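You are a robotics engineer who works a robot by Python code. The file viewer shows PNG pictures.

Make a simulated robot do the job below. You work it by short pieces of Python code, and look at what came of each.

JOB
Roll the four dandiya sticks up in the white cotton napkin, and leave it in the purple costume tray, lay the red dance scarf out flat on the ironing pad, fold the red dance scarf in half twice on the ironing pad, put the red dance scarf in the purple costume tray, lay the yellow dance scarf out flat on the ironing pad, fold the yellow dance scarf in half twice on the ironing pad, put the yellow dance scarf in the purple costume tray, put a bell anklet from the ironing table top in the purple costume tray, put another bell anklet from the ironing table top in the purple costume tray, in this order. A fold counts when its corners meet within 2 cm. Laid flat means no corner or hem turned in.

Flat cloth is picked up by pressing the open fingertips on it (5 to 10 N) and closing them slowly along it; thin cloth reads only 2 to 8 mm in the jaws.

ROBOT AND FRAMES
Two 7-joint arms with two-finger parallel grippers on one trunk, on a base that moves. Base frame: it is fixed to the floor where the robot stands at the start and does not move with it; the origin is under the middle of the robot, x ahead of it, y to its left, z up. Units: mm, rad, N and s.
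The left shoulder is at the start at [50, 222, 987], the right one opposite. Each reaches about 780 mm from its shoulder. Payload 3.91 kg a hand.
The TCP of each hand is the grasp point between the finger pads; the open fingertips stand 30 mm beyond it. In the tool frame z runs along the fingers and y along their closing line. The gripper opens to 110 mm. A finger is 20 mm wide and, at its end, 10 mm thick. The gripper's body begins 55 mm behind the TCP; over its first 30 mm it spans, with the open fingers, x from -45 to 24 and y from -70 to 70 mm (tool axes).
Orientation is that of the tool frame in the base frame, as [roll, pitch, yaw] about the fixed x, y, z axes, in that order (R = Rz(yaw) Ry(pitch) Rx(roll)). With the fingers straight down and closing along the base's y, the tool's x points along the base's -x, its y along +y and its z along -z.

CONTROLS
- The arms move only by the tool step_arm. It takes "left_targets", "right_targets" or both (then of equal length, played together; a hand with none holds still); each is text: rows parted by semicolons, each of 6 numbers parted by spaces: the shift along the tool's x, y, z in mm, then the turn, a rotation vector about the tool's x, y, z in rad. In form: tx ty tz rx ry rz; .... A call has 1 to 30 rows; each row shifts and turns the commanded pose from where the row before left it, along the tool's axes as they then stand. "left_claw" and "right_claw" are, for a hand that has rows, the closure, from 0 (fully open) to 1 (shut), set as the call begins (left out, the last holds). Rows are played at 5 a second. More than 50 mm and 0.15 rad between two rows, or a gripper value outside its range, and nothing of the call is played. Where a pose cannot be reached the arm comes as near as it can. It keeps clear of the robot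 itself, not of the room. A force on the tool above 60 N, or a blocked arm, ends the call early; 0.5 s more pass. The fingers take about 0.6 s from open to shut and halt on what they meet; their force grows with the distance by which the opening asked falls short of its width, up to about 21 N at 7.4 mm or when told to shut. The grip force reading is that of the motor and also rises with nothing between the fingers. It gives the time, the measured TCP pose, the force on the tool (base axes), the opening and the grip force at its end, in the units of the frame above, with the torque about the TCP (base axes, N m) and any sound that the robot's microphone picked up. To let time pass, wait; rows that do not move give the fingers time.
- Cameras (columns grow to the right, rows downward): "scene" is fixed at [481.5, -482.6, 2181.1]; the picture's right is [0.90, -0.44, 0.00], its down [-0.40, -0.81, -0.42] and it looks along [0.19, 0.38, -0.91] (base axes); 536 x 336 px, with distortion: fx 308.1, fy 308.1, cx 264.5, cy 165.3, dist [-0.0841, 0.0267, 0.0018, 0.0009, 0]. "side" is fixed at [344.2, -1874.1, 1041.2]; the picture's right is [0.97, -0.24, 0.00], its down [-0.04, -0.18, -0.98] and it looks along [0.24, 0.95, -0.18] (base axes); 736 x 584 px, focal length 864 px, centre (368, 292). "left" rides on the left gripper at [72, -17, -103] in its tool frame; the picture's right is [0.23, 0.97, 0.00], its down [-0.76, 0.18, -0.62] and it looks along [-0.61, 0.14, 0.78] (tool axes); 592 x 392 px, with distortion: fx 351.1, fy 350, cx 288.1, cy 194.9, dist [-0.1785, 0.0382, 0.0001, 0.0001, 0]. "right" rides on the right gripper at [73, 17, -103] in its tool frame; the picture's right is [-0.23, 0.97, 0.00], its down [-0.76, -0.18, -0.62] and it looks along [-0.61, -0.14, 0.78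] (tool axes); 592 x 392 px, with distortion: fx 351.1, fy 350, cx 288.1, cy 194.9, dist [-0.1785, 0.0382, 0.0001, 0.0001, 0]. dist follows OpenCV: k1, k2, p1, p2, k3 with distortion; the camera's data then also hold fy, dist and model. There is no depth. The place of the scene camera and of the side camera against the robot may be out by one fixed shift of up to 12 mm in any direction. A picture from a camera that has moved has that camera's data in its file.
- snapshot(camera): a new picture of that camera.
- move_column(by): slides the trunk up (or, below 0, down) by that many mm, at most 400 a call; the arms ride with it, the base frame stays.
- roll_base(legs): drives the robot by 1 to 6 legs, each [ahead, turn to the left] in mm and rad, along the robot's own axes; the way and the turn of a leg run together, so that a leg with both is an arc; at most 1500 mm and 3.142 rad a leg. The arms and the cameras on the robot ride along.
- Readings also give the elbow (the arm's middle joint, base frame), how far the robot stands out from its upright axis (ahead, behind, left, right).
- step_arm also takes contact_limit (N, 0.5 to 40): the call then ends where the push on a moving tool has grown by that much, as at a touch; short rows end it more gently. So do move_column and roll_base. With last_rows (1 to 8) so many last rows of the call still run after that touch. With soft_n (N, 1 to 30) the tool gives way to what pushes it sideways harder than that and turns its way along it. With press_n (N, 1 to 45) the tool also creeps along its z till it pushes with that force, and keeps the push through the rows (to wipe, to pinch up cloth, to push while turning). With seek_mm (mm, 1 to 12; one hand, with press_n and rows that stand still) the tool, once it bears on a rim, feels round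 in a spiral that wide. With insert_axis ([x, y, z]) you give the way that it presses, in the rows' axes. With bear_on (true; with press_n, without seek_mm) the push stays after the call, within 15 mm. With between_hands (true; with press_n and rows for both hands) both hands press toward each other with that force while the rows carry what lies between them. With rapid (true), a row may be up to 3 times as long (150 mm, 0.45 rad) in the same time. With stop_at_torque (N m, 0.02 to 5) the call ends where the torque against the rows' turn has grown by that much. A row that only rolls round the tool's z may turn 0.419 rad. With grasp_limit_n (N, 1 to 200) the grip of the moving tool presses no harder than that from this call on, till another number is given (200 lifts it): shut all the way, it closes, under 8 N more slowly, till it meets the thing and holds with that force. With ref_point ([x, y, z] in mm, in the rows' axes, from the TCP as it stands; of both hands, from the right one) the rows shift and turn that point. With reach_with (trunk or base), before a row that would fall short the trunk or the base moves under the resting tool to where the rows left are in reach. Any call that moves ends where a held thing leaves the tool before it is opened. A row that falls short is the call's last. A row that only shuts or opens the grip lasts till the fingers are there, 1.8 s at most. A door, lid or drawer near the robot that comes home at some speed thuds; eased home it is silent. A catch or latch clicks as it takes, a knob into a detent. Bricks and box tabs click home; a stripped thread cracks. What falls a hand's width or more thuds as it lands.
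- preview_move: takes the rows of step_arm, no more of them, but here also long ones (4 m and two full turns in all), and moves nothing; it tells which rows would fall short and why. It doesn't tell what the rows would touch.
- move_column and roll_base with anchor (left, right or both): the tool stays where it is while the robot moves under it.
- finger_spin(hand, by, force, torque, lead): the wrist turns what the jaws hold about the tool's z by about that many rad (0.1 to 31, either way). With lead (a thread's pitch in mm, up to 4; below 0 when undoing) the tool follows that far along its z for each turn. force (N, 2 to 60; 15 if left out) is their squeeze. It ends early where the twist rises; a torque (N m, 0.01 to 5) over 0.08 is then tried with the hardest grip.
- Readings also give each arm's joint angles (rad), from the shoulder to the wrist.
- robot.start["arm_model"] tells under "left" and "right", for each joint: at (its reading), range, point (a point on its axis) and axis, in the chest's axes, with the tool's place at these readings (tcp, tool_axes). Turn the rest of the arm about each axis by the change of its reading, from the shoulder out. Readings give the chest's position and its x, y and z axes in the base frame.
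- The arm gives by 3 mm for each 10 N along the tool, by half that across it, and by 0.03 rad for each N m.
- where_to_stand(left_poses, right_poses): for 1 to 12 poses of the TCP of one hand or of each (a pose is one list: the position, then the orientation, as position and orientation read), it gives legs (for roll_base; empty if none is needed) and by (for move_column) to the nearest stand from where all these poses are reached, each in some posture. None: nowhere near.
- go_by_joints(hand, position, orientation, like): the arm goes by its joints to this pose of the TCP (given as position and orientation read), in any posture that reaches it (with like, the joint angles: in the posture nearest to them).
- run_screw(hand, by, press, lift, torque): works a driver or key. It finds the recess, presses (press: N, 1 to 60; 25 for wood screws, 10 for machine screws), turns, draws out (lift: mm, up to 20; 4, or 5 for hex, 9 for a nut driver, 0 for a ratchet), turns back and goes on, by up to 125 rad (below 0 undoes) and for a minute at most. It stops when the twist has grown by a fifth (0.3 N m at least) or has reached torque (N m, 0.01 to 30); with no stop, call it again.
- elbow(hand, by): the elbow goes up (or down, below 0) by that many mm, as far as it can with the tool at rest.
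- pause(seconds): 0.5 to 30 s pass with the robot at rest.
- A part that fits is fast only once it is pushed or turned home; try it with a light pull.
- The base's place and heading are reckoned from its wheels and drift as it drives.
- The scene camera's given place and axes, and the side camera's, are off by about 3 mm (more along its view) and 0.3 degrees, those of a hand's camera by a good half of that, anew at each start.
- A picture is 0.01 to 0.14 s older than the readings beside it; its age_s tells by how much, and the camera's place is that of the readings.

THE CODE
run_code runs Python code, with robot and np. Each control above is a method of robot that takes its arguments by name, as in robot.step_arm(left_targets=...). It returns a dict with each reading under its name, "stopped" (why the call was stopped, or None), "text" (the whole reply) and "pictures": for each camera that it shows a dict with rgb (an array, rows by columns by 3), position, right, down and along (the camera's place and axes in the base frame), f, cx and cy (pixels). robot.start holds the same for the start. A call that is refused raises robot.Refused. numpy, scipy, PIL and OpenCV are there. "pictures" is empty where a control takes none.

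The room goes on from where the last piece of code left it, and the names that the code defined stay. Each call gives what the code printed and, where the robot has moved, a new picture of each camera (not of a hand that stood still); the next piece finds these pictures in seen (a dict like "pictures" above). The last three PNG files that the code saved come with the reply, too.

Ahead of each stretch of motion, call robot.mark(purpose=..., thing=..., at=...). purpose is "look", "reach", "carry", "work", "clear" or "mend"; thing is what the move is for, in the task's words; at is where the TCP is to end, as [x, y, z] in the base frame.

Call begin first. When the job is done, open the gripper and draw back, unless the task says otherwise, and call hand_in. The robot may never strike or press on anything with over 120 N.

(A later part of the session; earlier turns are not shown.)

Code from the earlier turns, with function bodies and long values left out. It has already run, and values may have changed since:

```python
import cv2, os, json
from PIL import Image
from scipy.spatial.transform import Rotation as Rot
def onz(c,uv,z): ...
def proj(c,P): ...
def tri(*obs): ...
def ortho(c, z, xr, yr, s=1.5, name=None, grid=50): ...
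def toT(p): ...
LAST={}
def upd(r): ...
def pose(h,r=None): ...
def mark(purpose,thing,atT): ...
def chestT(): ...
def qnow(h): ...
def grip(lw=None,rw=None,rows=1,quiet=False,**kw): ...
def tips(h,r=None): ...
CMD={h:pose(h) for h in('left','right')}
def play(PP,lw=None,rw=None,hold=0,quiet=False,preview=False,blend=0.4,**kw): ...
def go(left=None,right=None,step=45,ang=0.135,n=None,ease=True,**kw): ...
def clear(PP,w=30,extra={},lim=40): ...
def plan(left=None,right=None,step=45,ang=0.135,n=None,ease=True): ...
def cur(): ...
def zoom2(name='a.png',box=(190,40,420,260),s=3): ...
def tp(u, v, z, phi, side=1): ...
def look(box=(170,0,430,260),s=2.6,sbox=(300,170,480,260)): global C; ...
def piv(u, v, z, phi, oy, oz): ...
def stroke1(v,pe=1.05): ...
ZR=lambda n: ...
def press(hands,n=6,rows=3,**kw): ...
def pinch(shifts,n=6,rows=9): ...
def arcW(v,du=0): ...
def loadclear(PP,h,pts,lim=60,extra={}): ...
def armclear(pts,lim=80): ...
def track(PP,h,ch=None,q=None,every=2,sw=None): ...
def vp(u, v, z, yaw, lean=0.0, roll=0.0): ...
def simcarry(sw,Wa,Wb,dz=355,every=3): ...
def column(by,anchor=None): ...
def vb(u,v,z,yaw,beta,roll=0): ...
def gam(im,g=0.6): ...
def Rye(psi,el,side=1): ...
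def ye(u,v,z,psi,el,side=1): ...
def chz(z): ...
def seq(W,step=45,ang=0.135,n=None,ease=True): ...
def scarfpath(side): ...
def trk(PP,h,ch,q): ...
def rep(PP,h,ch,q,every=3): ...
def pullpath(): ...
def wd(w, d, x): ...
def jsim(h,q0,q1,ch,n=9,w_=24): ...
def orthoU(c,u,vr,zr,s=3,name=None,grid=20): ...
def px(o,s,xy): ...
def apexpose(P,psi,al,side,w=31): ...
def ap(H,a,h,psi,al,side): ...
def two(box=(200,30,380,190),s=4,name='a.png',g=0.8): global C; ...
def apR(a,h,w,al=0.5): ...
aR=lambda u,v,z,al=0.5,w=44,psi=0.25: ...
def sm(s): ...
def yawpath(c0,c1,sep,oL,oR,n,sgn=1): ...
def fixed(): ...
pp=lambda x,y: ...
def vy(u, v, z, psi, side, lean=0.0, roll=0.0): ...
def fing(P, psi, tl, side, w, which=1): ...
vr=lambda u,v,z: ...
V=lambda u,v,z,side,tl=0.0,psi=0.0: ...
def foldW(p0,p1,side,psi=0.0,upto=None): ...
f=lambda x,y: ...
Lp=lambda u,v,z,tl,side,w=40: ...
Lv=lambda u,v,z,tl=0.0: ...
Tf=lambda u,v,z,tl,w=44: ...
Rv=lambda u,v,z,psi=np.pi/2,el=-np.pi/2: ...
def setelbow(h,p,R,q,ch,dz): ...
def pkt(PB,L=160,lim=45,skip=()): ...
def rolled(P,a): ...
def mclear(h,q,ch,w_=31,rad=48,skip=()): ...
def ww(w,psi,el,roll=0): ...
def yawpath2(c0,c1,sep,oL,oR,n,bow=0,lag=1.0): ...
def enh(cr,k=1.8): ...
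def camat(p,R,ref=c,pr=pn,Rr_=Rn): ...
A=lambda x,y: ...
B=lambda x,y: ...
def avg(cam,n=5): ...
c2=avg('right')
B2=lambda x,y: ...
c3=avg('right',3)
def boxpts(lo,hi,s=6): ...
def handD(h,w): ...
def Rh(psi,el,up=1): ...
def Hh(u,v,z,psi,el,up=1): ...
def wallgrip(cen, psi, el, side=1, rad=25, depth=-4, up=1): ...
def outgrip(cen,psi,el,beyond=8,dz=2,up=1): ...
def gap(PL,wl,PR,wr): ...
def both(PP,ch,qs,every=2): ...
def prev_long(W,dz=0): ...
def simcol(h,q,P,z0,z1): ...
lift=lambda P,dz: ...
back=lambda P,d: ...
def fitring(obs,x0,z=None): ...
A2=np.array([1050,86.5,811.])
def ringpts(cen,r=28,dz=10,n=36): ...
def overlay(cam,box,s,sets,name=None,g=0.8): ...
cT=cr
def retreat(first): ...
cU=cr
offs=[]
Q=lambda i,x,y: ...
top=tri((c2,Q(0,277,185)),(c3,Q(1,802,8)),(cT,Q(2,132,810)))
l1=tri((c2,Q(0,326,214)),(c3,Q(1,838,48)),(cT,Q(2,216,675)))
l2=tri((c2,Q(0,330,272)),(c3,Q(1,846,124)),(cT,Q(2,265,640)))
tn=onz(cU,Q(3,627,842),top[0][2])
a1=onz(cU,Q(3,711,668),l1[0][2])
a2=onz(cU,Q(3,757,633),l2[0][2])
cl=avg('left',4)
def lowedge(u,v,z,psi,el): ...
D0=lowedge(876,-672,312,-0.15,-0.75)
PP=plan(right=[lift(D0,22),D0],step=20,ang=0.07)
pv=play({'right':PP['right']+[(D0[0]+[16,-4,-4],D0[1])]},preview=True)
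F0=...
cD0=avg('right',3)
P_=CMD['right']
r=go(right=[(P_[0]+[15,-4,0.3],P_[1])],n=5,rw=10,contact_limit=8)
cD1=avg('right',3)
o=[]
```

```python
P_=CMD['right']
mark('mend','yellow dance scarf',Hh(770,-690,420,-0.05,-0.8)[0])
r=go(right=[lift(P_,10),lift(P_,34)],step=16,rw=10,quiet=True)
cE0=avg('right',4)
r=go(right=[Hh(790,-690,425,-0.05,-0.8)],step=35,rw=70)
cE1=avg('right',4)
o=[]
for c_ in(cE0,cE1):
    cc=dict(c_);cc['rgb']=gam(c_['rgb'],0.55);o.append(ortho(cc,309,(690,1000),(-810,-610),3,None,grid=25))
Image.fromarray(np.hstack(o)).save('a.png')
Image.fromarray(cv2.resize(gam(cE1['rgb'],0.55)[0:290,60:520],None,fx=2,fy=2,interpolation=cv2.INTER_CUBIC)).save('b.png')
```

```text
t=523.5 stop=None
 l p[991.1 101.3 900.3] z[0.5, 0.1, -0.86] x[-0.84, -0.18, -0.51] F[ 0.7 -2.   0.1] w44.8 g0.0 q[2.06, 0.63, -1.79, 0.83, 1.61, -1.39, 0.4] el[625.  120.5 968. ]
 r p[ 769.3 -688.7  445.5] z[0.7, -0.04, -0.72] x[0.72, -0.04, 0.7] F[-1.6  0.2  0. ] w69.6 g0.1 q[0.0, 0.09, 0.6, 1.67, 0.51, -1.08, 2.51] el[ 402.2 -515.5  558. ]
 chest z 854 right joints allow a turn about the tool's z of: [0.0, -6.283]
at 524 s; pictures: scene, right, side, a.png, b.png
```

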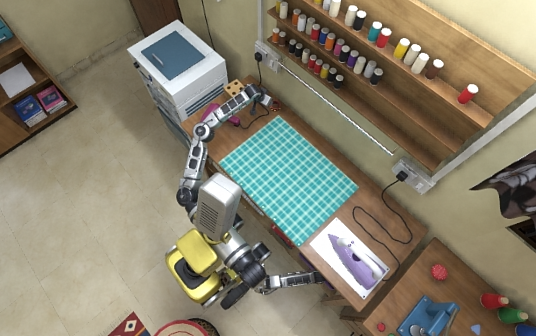

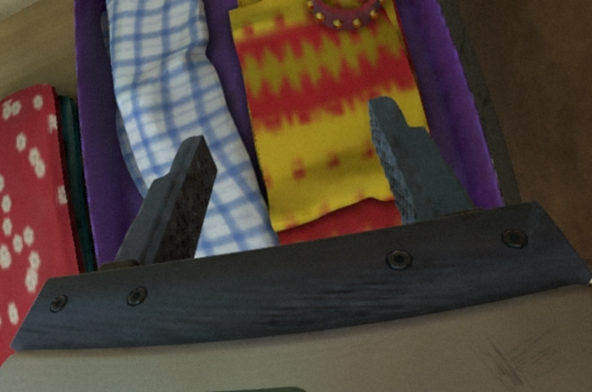

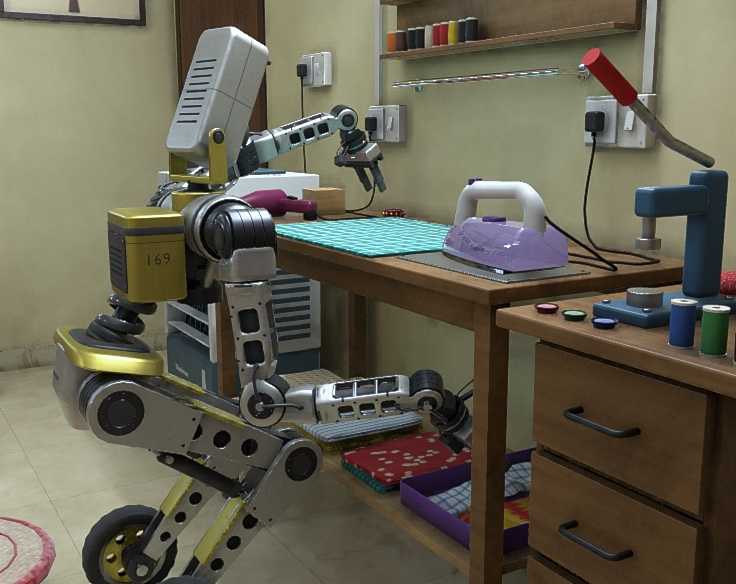

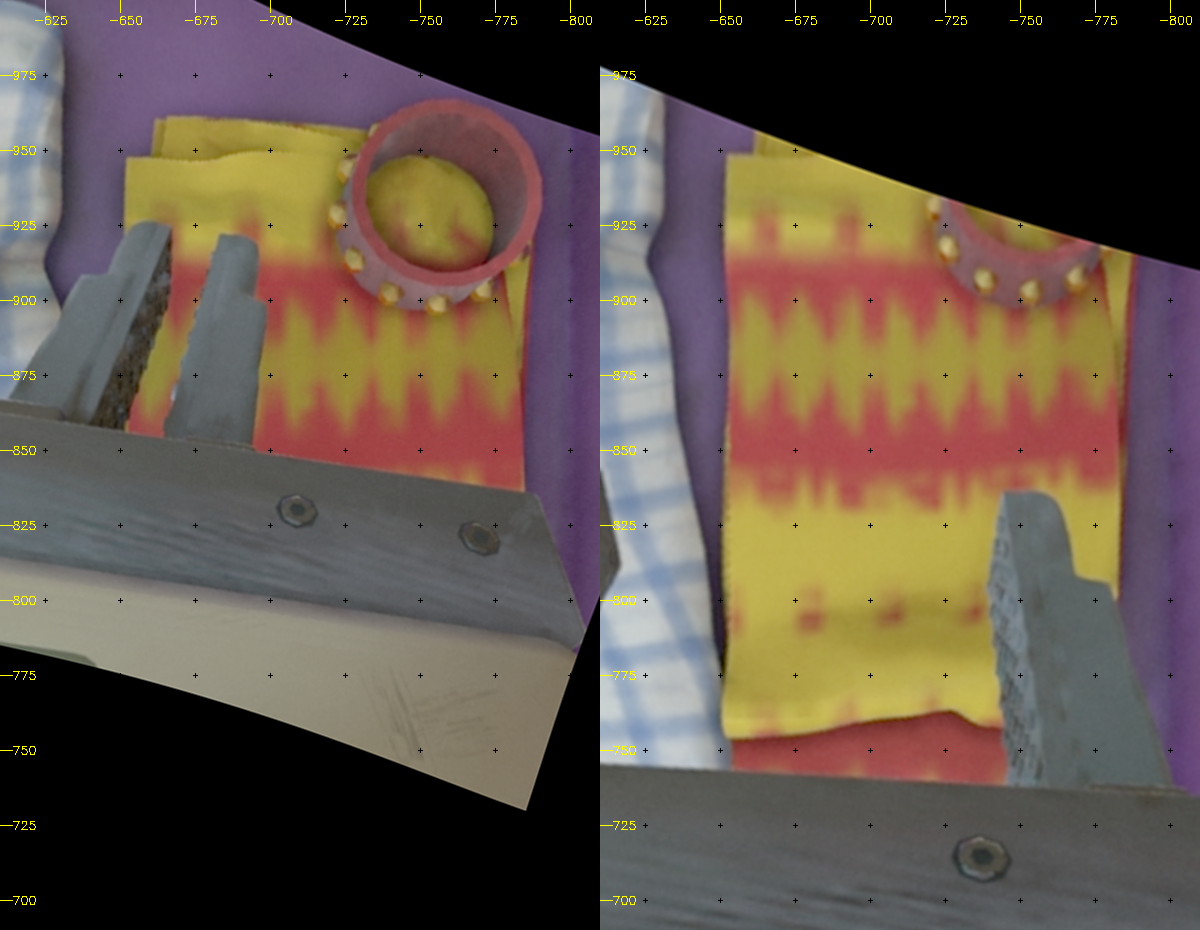

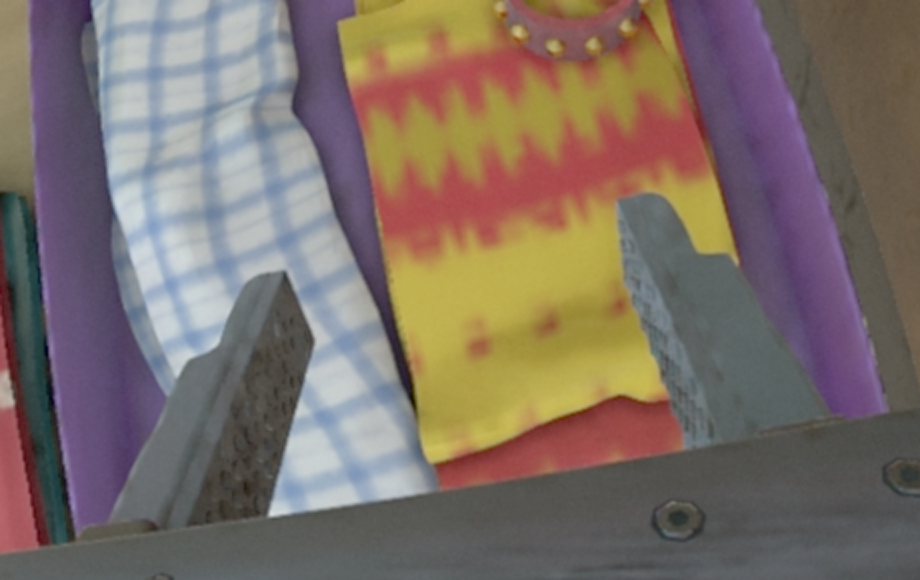

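```python
ims=[];offs=[]
for cam in(cD1,cE0,cE1):
    x,y=proj(cam,np.array([[953,-658,309.]]))[0].astype(int);x0,y0=x-25,max(0,y-25)
    ims.append(cv2.resize(enh(gam(cam['rgb'],0.55)[y0:y0+50,x0:x0+50],1.5),None,fx=10,fy=10,interpolation=cv2.INTER_CUBIC));offs.append((x0,y0))
print(offs,[c_['position'].round() for c_ in(cD1,cE0,cE1)])
Image.fromarray(np.hstack(ims)).save('a.png')
```

```text
[(np.int64(196), np.int64(31)), (np.int64(215), np.int64(57)), (np.int64(208), 0)] [array([ 847., -687.,  461.]), array([ 847., -687.,  493.]), array([ 748., -705.,  571.])]
at 524 s; pictures: a.png
```

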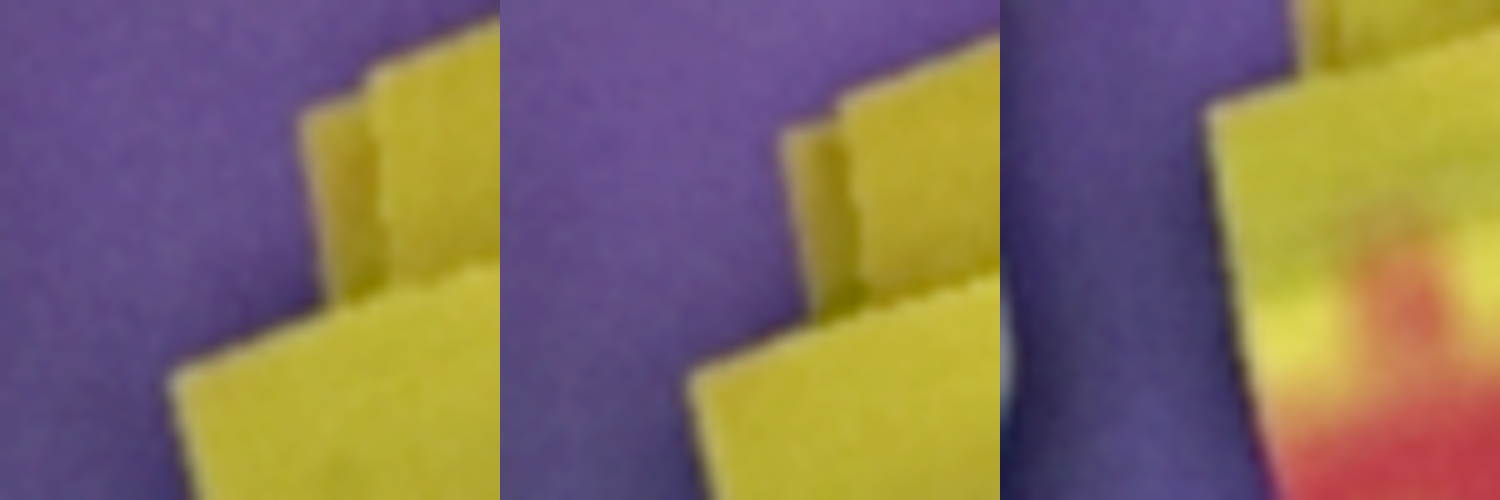

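```python
top=tri((cD1,Q(0,165,372)),(cE0,Q(1,683,372)),(cE1,Q(2,1202,107)));top2=tri((cE0,Q(1,683,372)),(cE1,Q(2,1202,107)))
l1=tri((cD1,Q(0,296,112)),(cE0,Q(1,776,131)));l2=tri((cD1,Q(0,364,73)),(cE0,Q(1,833,101)))
print(top,top2,l1,l2)
for z in(303,305):
    a1=onz(cE0,Q(1,776,131),z);a2=onz(cE0,Q(1,833,101),z+1);print(z,a1,a2,[round(np.linalg.norm(t[0]-a),1) for t in(top,top2) for a in(a1,a2)])
```

```text
(array([ 945.3, -652.8,  314.1]), [0.3, 0.1, 0.2]) (array([ 945.5, -652.8,  313.5]), [0.0, 0.0]) (array([ 961.9, -661.3,  307.4]), [0.1, 0.1]) (array([ 961.7, -665.4,  308.5]), [0.2, 0.2])
303 [ 964.5 -660.6  303. ] [ 964.4 -664.6  304. ] [np.float64(23.5), np.float64(24.6), np.float64(23.1), np.float64(24.3)]
305 [ 963.3 -660.9  305. ] [ 963.2 -664.9  306. ] [np.float64(21.7), np.float64(23.0), np.float64(21.3), np.float64(22.7)]
at 524 s; pictures: none, as the robot has not moved
```

```python
S0_=Rv(797,-676,350,0.06,-1.555)
mark('mend','yellow dance scarf',lift(S0_,-40)[0])
PP=plan(right=[S0_],step=30,ang=0.135)
q=rep(PP,'right',chestT(),qnow('right'),3);clear(PP,90,lim=50)
pv=play({'right':PP['right']+[lift(S0_,-42)]},preview=True)
pn,Rn=pose('right');cpred=camat(lift(S0_,-40)[0],S0_[1],cE1,pn,Rn);print(proj(cpred,np.array([[945,-653,314],[962,-661,306],[754,-651,315.]])))
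if 'every row' in pv['text']:
    r=play(PP,rw=90)
    cF0=avg('right',4);Image.fromarray(cv2.resize(gam(cF0['rgb'],0.55)[0:290,40:560],None,fx=2,fy=2,interpolation=cv2.INTER_CUBIC)).save('b.png')
    cc=dict(cF0);cc['rgb']=gam(cF0['rgb'],0.55);ortho(cc,309,(690,1000),(-810,-610),3,'a.png',grid=25)
```

```text
r 0 [ 791. -688.  421.] [0.0, 0.13, 0.57, 1.65, 0.53, -1.1, 2.46] e0 el [ 402. -527.  560.] wr [ 642. -687.  583.] {}
r 3 [ 793. -683.  404.] [0.04, 0.29, 0.44, 1.52, 0.62, -1.2, 2.22] e0 el [ 414. -572.  572.] wr [ 670. -704.  585.] {}
r 6 [ 794. -678.  388.] [0.13, 0.42, 0.28, 1.38, 0.66, -1.29, 1.97] e0 el [ 437. -604.  588.] wr [ 705. -711.  586.] {}
r 9 [ 795. -676.  372.] [0.25, 0.49, 0.1, 1.23, 0.64, -1.36, 1.73] e0 el [ 467. -622.  605.] wr [ 743. -705.  583.] {}
r 12 [ 796. -676.  357.] [0.39, 0.52, -0.1, 1.07, 0.59, -1.41, 1.47] e0 el [ 500. -626.  621.] wr [ 779. -688.  576.] {}
r 14 [ 797. -676.  350.] [0.45, 0.51, -0.19, 0.99, 0.55, -1.42, 1.36] e0 el [ 516. -623.  627.] wr [ 793. -676.  570.] {}
right 15 rows, near: {'tray': (2, 14), 'shelf': (49, 14)}
16 rows: every row is in reach
[[623.7  50.7]
 [636.2  59.6]
 [171.6 106.8]]
t=527.0 stop=None
 l p[991.  101.4 900.3] z[0.5, 0.1, -0.86] x[-0.84, -0.18, -0.51] F[ 0.7 -2.4  0.3] w44.8 g0.0 q[2.06, 0.63, -1.79, 0.82, 1.61, -1.39, 0.4] el[625.  120.5 968. ]
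 r p[ 796.6 -676.2  379.4] z[0.01, 0.0, -1.0] x[-0.06, 1.0, 0.0] F[-3.4  0.4 -0.5] w89.6 g0.1 q[0.46, 0.5, -0.18, 0.98, 0.54, -1.42, 1.35] el[ 516.8 -621.4  626. ]
 chest z 853 right joints allow a turn about the tool's z of: [2.269, -4.538]
at 527 s; pictures: scene, right, side, b.png, a.png
```

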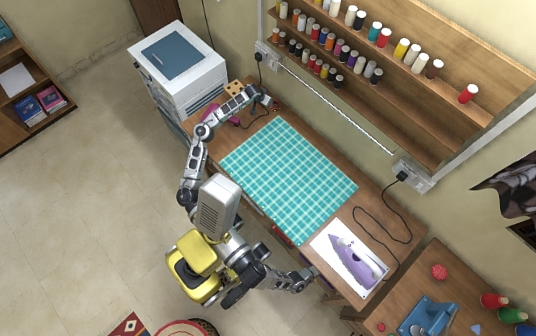

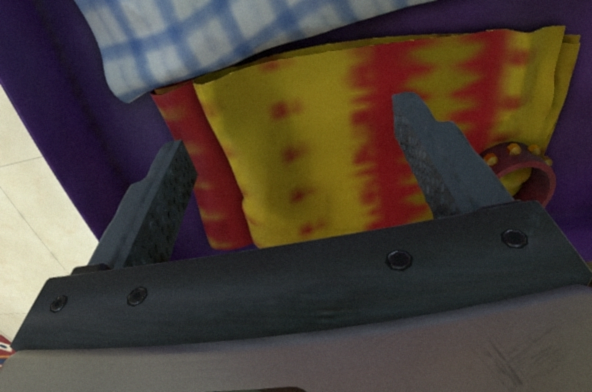

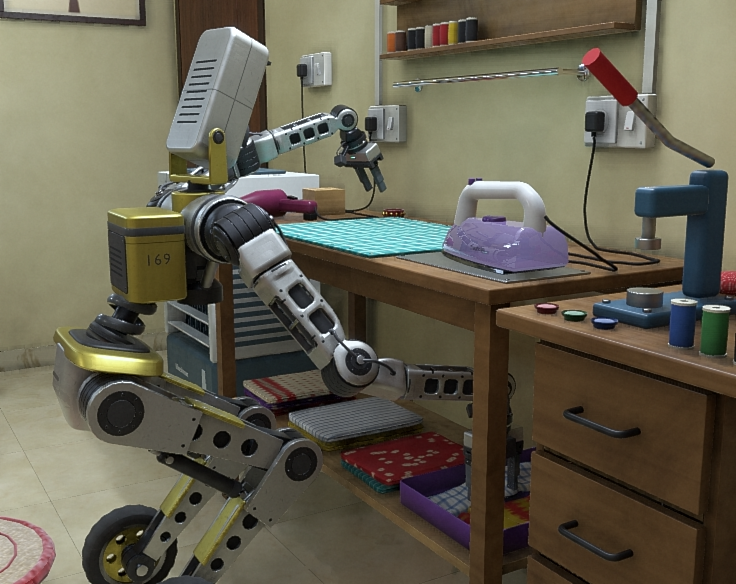

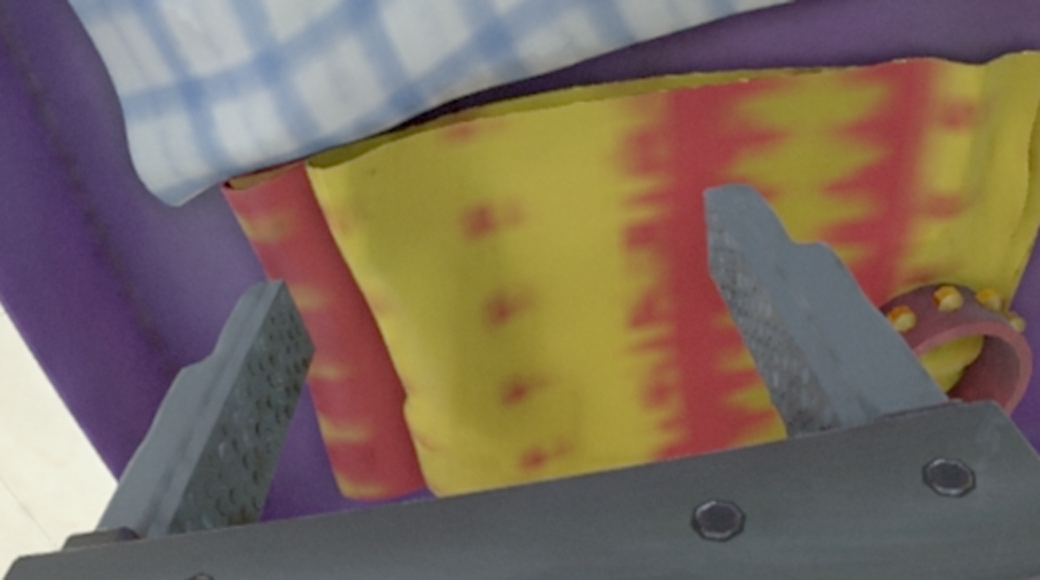

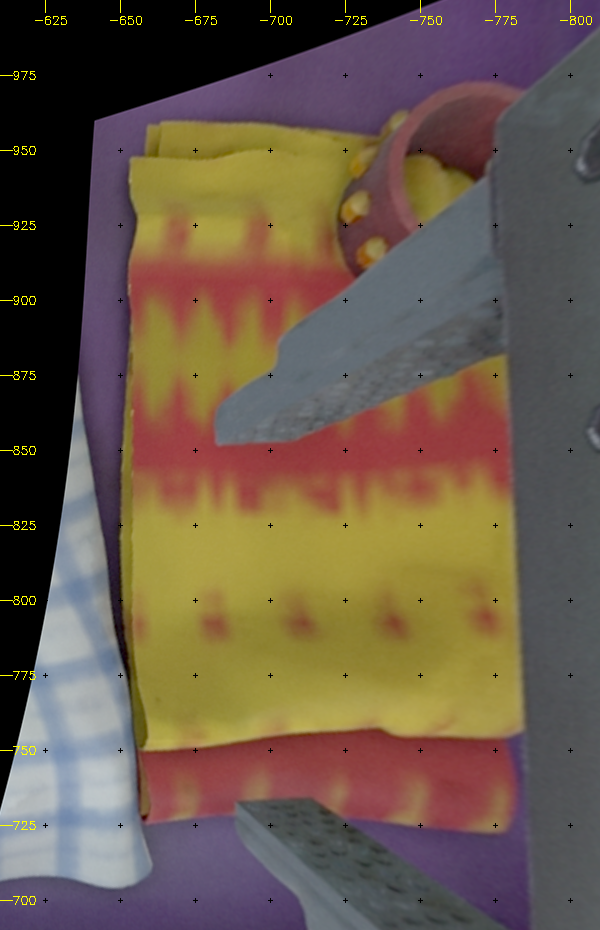

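```python
i1=cv2.resize(enh(gam(cF0['rgb'],0.55)[45:125,140:300],1.4),None,fx=7,fy=7,interpolation=cv2.INTER_CUBIC)
Image.fromarray(i1).save('a.png')
i2=cv2.resize(enh(gam(cF0['rgb'],0.55)[10:70,510:592],1.5),None,fx=12,fy=12,interpolation=cv2.INTER_CUBIC)
Image.fromarray(i2).save('b.png')
i3=cv2.resize(enh(gam(cE1['rgb'],0.55)[150:250,245:405],1.4),None,fx=7,fy=7,interpolation=cv2.INTER_CUBIC)
Image.fromarray(i3).save('c.png')
```

```text
at 527 s; pictures: a.png, b.png, c.png
```

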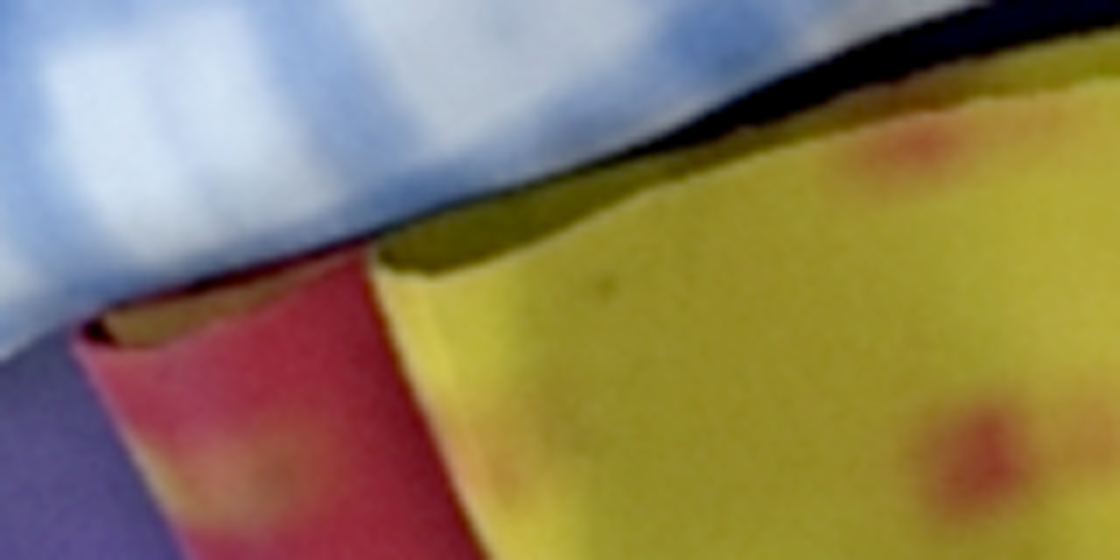

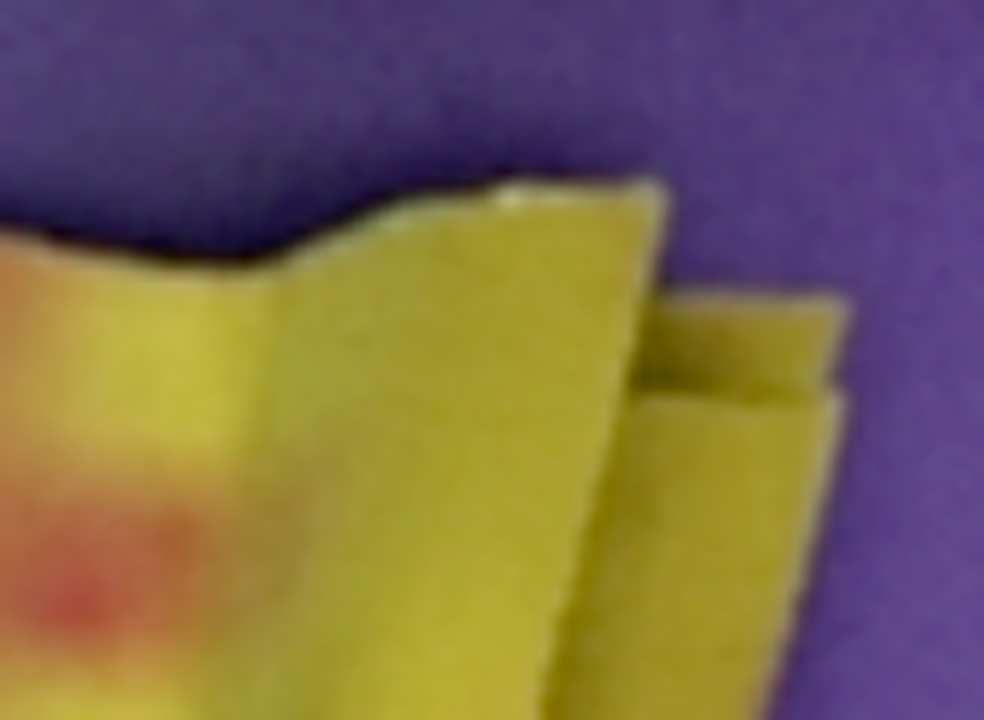

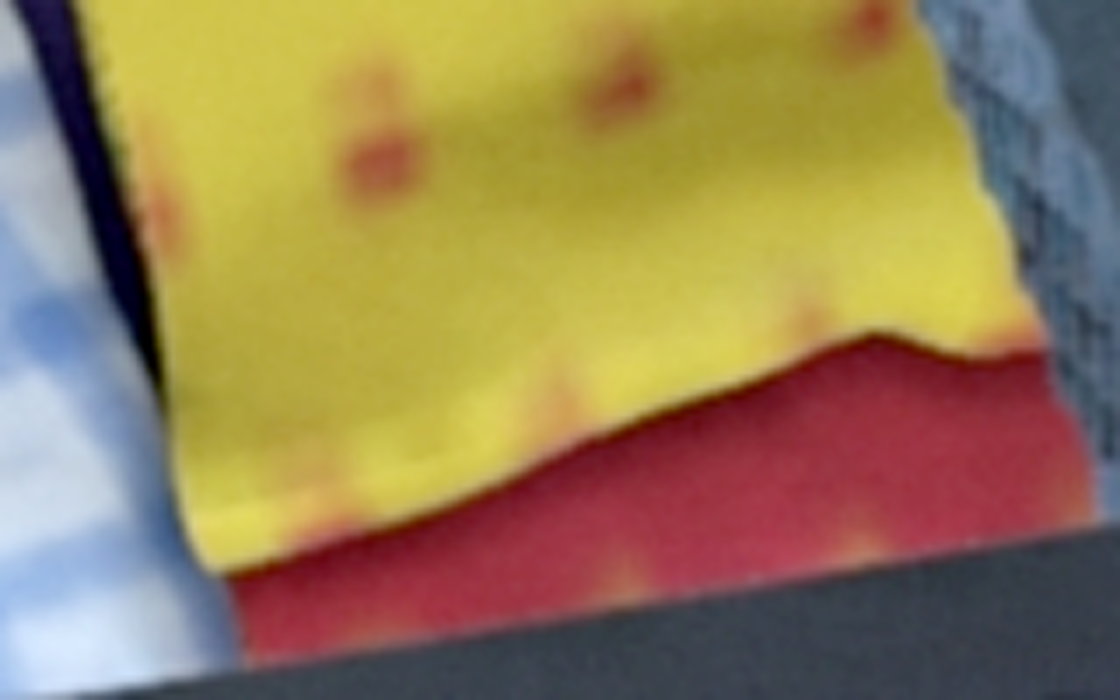

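```python
Fa=lambda x,y:(140+x/7-0.43,45+y/7-0.43);Fb=lambda x,y:(510+x/12-0.46,10+y/12-0.46);Ec=lambda x,y:(245+x/7-0.43,150+y/7-0.43)
print('nose',tri((cF0,Fa(368,255)),(cE1,Ec(212,578))))
print('hump',tri((cF0,Fa(430,277)),(cE1,Ec(182,515))))
print('dot0',tri((cF0,Fa(905,150)),(cE1,Ec(160,215))))
print('dot1',tri((cF0,Fa(980,465)),(cE1,Ec(380,162))))
top=tri((cF0,Fb(668,180)),(cE0,Q(1,683,372)),(cE1,Q(2,1202,107)));l1=tri((cF0,Fb(853,295)),(cE0,Q(1,776,131)));l2=tri((cF0,Fb(848,392)),(cE0,Q(1,833,101)))
print(top,l1,l2,np.linalg.norm(top[0]-l1[0]),np.linalg.norm(top[0]-l2[0]))
print('red nose',onz(cF0,Fa(72,335),308))
```

```text
nose (array([ 753.3, -653.9,  318. ]), [0.2, 0.2])
hump (array([ 759.8, -653.8,  326.3]), [0.4, 0.4])
dot0 (array([ 792. , -655.5,  313.7]), [1.0, 1.0])
dot1 (array([ 792.3, -680.2,  313.3]), [0.6, 0.6])
(array([ 946.6, -652.4,  311.3]), [0.6, 0.1, 0.5]) (array([ 964.3, -660.7,  303. ]), [0.3, 0.3]) (array([ 963.8, -664.8,  304.6]), [0.2, 0.2]) 21.15948706667813 22.21966907025469
red nose [ 725.2 -658.1  308. ]
at 527 s; pictures: none, as the robot has not moved
```

```python
r=upd(robot.pause(seconds=0.5)) if False else LAST
F0=toT(LAST['right_force']);M0=toT(LAST['right_moment'])
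S1=Rv(794.5,-676,311,0.04,-1.553)
mark('mend','yellow dance scarf',S1[0])
r=go(right=[lift(S1,4)],step=22,rw=90,quiet=True)
F0=toT(r['right_force']);M0=np.array(r['right_moment']);print(F0,M0)
r=go(right=[lift(S1,-5)],n=3,rw=90,contact_limit=7)
print([t.round(1) for t in tips('right')],toT(r['right_force'])-F0,np.round(toT(np.array(r['right_moment'])-M0)*1000))
cG0=avg('right',3);Image.fromarray(gam(cG0['rgb'],0.55)).save('b.png')
```

```text
[-2.1  0.3 -0.5] [ 0.2 -0.2 -0. ]
t=529.3 stop=stopped in row 3 (right hand): the force on the tool changed by as much as was asked; the commanded pose now lies on the row's line, as far along as the tool got
 l p[990.9 101.5 900.2] z[0.5, 0.1, -0.86] x[-0.84, -0.18, -0.51] F[ 0.6 -2.2  0.4] w44.8 g0.2 q[2.06, 0.63, -1.79, 0.82, 1.61, -1.39, 0.4] el[625.  120.5 968. ]
 r p[ 794.8 -675.9  339.6] z[0.02, -0.0, -1.0] x[-0.04, 1.0, -0.0] F[-3.2 -0.1  1. ] w89.6 g0.1 q[0.49, 0.45, -0.19, 0.8, 0.51, -1.28, 1.31] el[ 528. -608.  625.]
 chest z 853 right joints allow a turn about the tool's z of: [2.094, -4.538] | stopped in row 3 (right hand): the force on the tool changed by as much as was asked; the commanded pose now lies on the row's line, as far along as the tool got
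[array([ 751. , -687.8,  308.8]), array([ 840.5, -684. ,  310.4]), array([ 750.1, -667.8,  308.8]), array([ 839.6, -664. ,  310.4])] [-1.1 -0.4  1.5] [-8. 44. 80.]
at 529 s; pictures: scene, right, side, b.png
```

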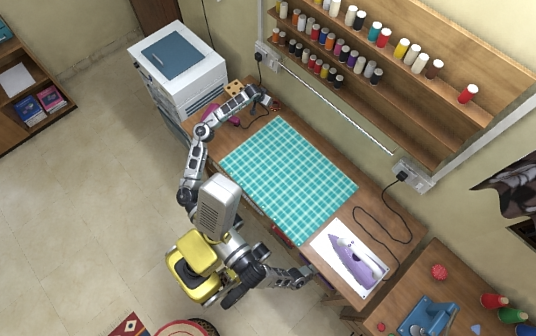

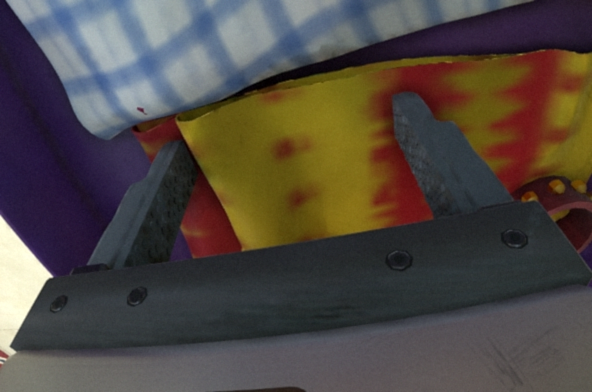

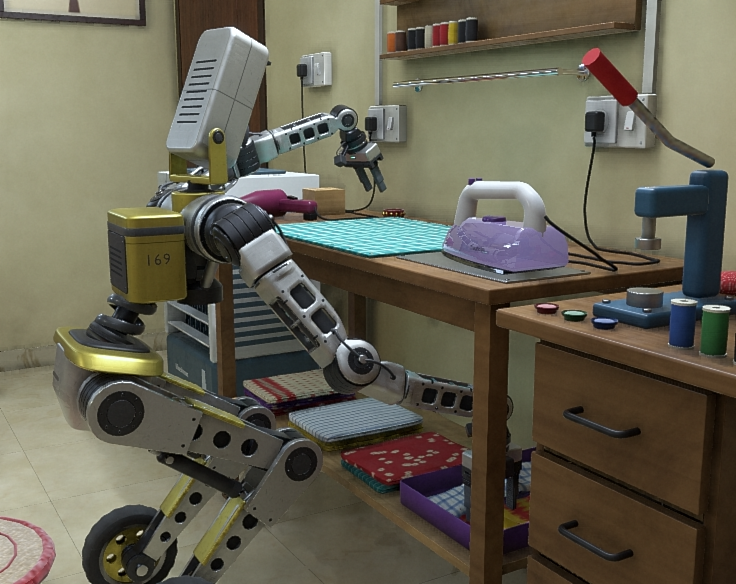

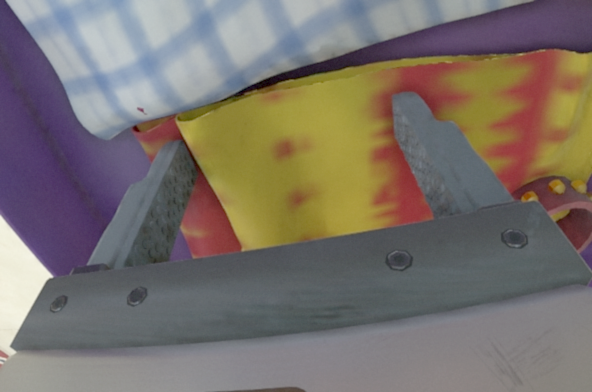

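```python
p_,R_=CMD['right']
R2_=Rot.from_rotvec([0,0.010,0]).as_matrix()@R_
r=go(right=[(p_+[0,0,-1.8],R2_)],n=1,hold=2,rw=90)
print([t.round(1) for t in tips('right')],toT(r['right_force'])-F0,np.round(toT(np.array(r['right_moment'])-M0)*1000))
```

```text
t=530.3 stop=None
 l p[990.9 101.5 900.3] z[0.5, 0.1, -0.86] x[-0.84, -0.18, -0.51] F[ 0.6 -1.9  0.5] w44.8 g0.1 q[2.06, 0.63, -1.79, 0.82, 1.61, -1.39, 0.4] el[625.  120.5 968. ]
 r p[ 794.8 -675.9  339.1] z[0.01, 0.0, -1.0] x[-0.04, 1.0, 0.0] F[-2.   0.4  3.8] w89.6 g0.0 q[0.5, 0.45, -0.19, 0.78, 0.51, -1.28, 1.31] el[ 529.3 -607.4  626. ]
 chest z 853 right joints allow a turn about the tool's z of: [1.92, -4.538]
[array([ 750.7, -687.7,  308.6]), array([ 840.3, -684. ,  309.6]), array([ 749.9, -667.8,  308.6]), array([ 839.4, -664. ,  309.6])] [0.1 0.1 4.3] [-98. -13. -90.]
at 530 s; pictures: scene, side
```

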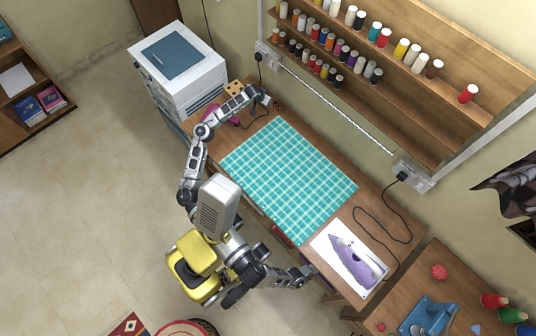

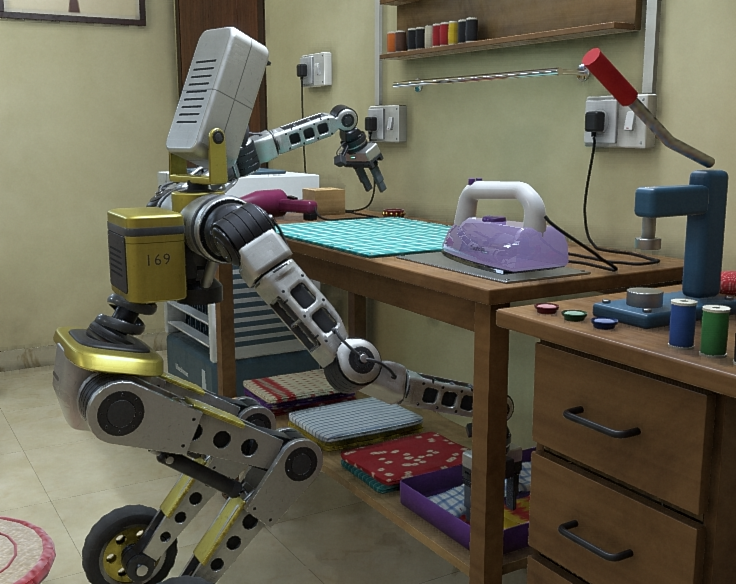

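```python
cG1=avg('right',3)
r=grip(rw=96,rows=2,quiet=True)
print(r['right_width'],toT(r['right_force'])-F0)
cG2=avg('right',3)
def o2(cs,ur=(700,960),vr=(-790,-630),s=3.6,z=310,name='a.png'):
    o=[]
    for c_ in cs:
        cc=dict(c_);cc['rgb']=gam(c_['rgb'],0.55);o.append(ortho(cc,z,ur,vr,s,None,grid=25))
    Image.fromarray(np.hstack(o)).save(name)
o2([cG1,cG2])
```

```text
95.2 [-0.3 -0.1  2.5]
at 531 s; pictures: scene, right, side, a.png
```

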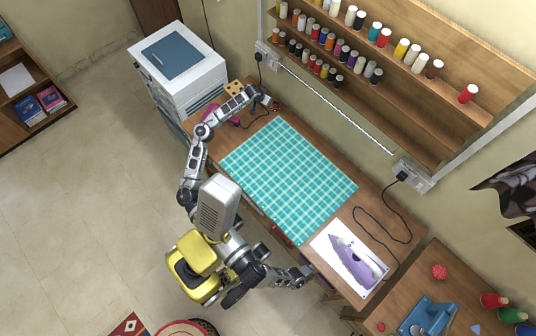

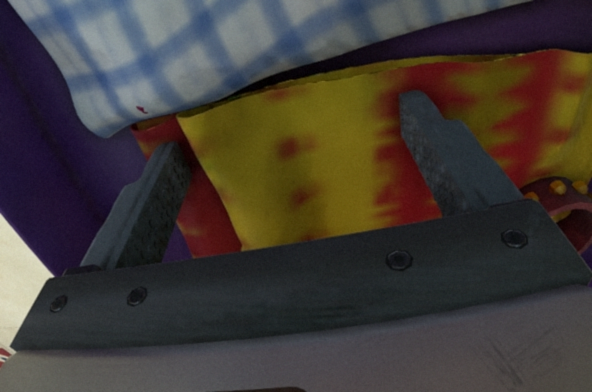

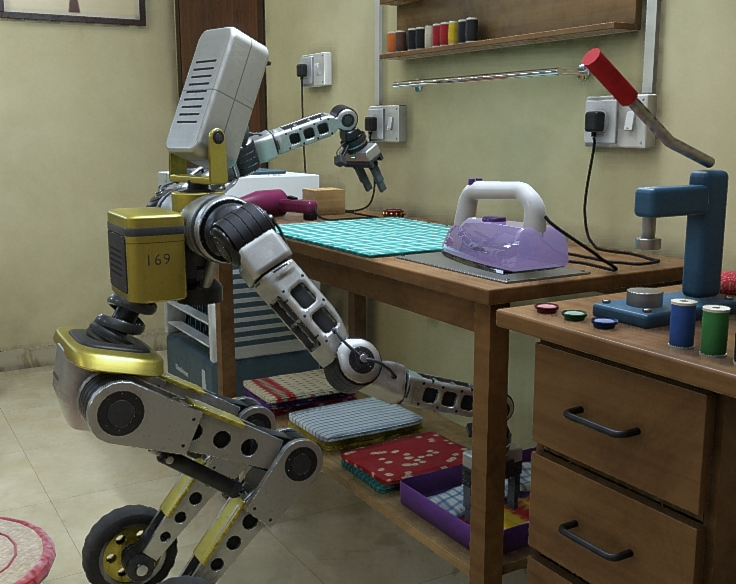

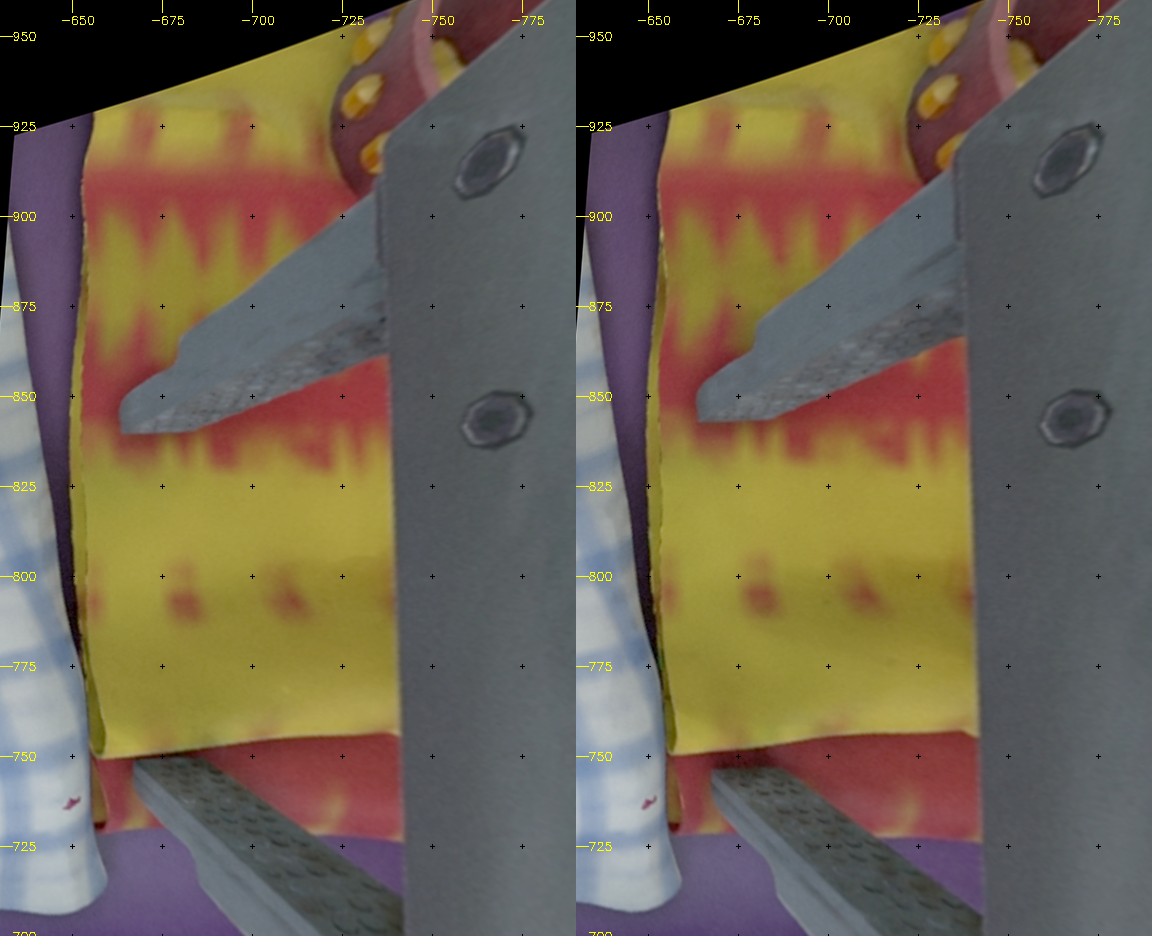

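```python
p_,R_=CMD['right']
r=go(right=[(p_+[0,0,-1.3],R_)],n=1,hold=1,rw=96,quiet=True)
print(r['right_width'],toT(r['right_force'])-F0)
r=grip(rw=102,rows=1,quiet=True)
r=grip(rw=108,rows=2,quiet=True)
print(r['right_width'],toT(r['right_force'])-F0,[t.round(1) for t in tips('right')])
cG3=avg('right',3)
o2([cG1,cG3])
```

```text
95.0 [-0.7 -0.4  8.1]
108.0 [ 0.7 -0.5  1. ] [array([ 742.2, -688.3,  309.5]), array([ 850.1, -683.8,  310.7]), array([ 741.4, -668.3,  309.5]), array([ 849.3, -663.8,  310.7])]
at 534 s; pictures: scene, right, side, a.png
```

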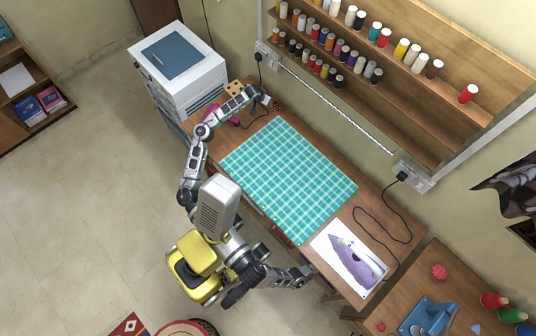

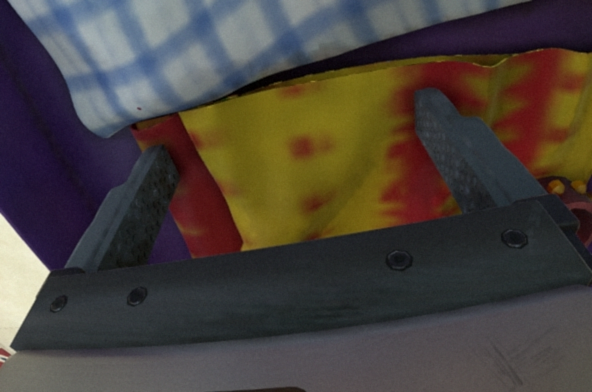

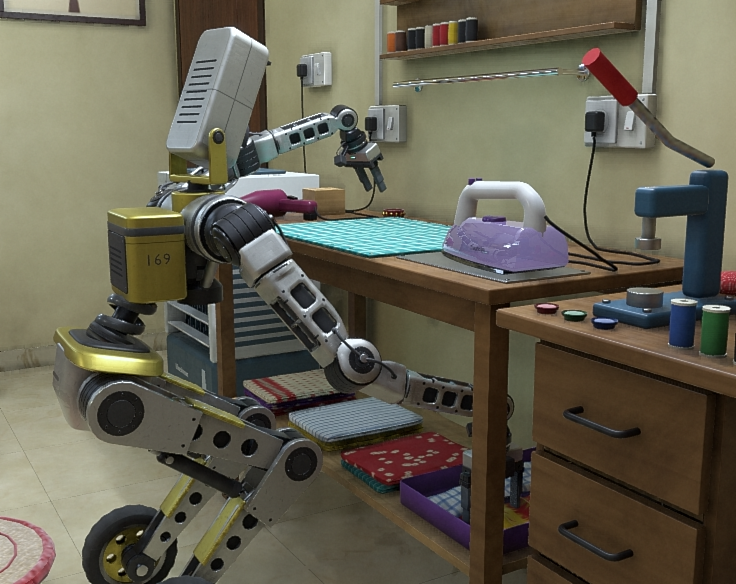

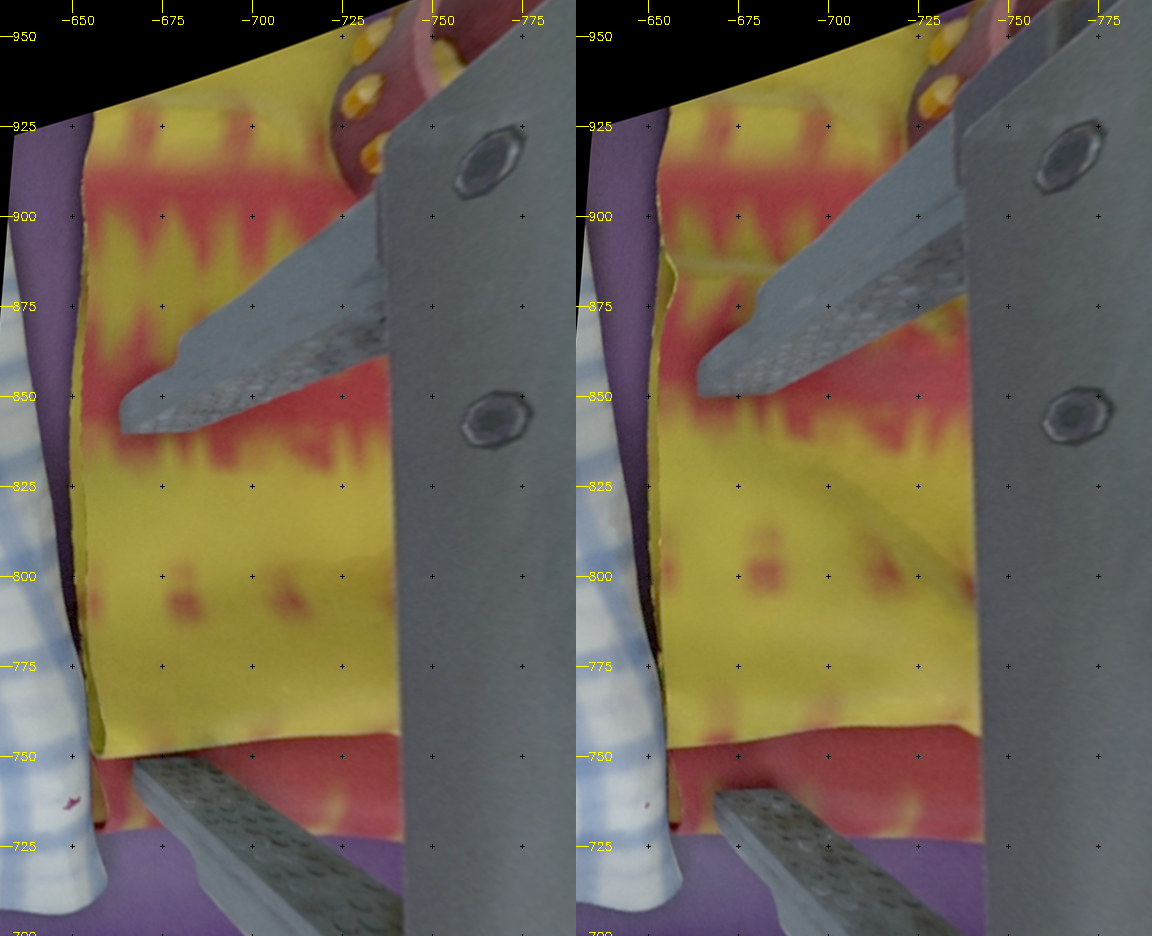

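```python
p_,R_=pose('right');CMD['right']=(p_,R_)
mark('mend','yellow dance scarf',p_+[-22,0,0])
PP={'right':[(p_,R_)]*2+[(p_+[-22*k/5,0,0],R_) for k in range(1,6)]}
r=play(PP,rw=108,press_n=5)
print(r['right_width'],toT(r['right_force'])-F0,[t.round(1) for t in tips('right')])
cG4=avg('right',3)
o2([cG3,cG4],ur=(680,960),s=3.3)
```

```text
t=535.9 stop=None
 l p[990.7 101.7 900.4] z[0.51, 0.1, -0.86] x[-0.84, -0.18, -0.51] F[ 0.4 -2.2  0.1] w44.8 g0.0 q[2.06, 0.63, -1.79, 0.82, 1.61, -1.39, 0.4] el[625.  120.5 968. ]
 r p[ 775.6 -676.1  338.9] z[0.02, -0.0, -1.0] x[-0.04, 1.0, -0.0] F[1.4 1.1 5.6] w107.8 g0.1 q[0.4, 0.48, -0.17, 0.92, 0.52, -1.31, 1.34] el[ 504.2 -614.5  616. ]
 chest z 853 right joints allow a turn about the tool's z of: [2.269, -4.538]
107.8 [3.5 0.7 6.1] [array([ 722.6, -688.5,  308.1]), array([ 830.3, -683.9,  309.8]), array([ 721.8, -668.5,  308. ]), array([ 829.5, -663.9,  309.7])]
at 536 s; pictures: scene, right, side, a.png
```

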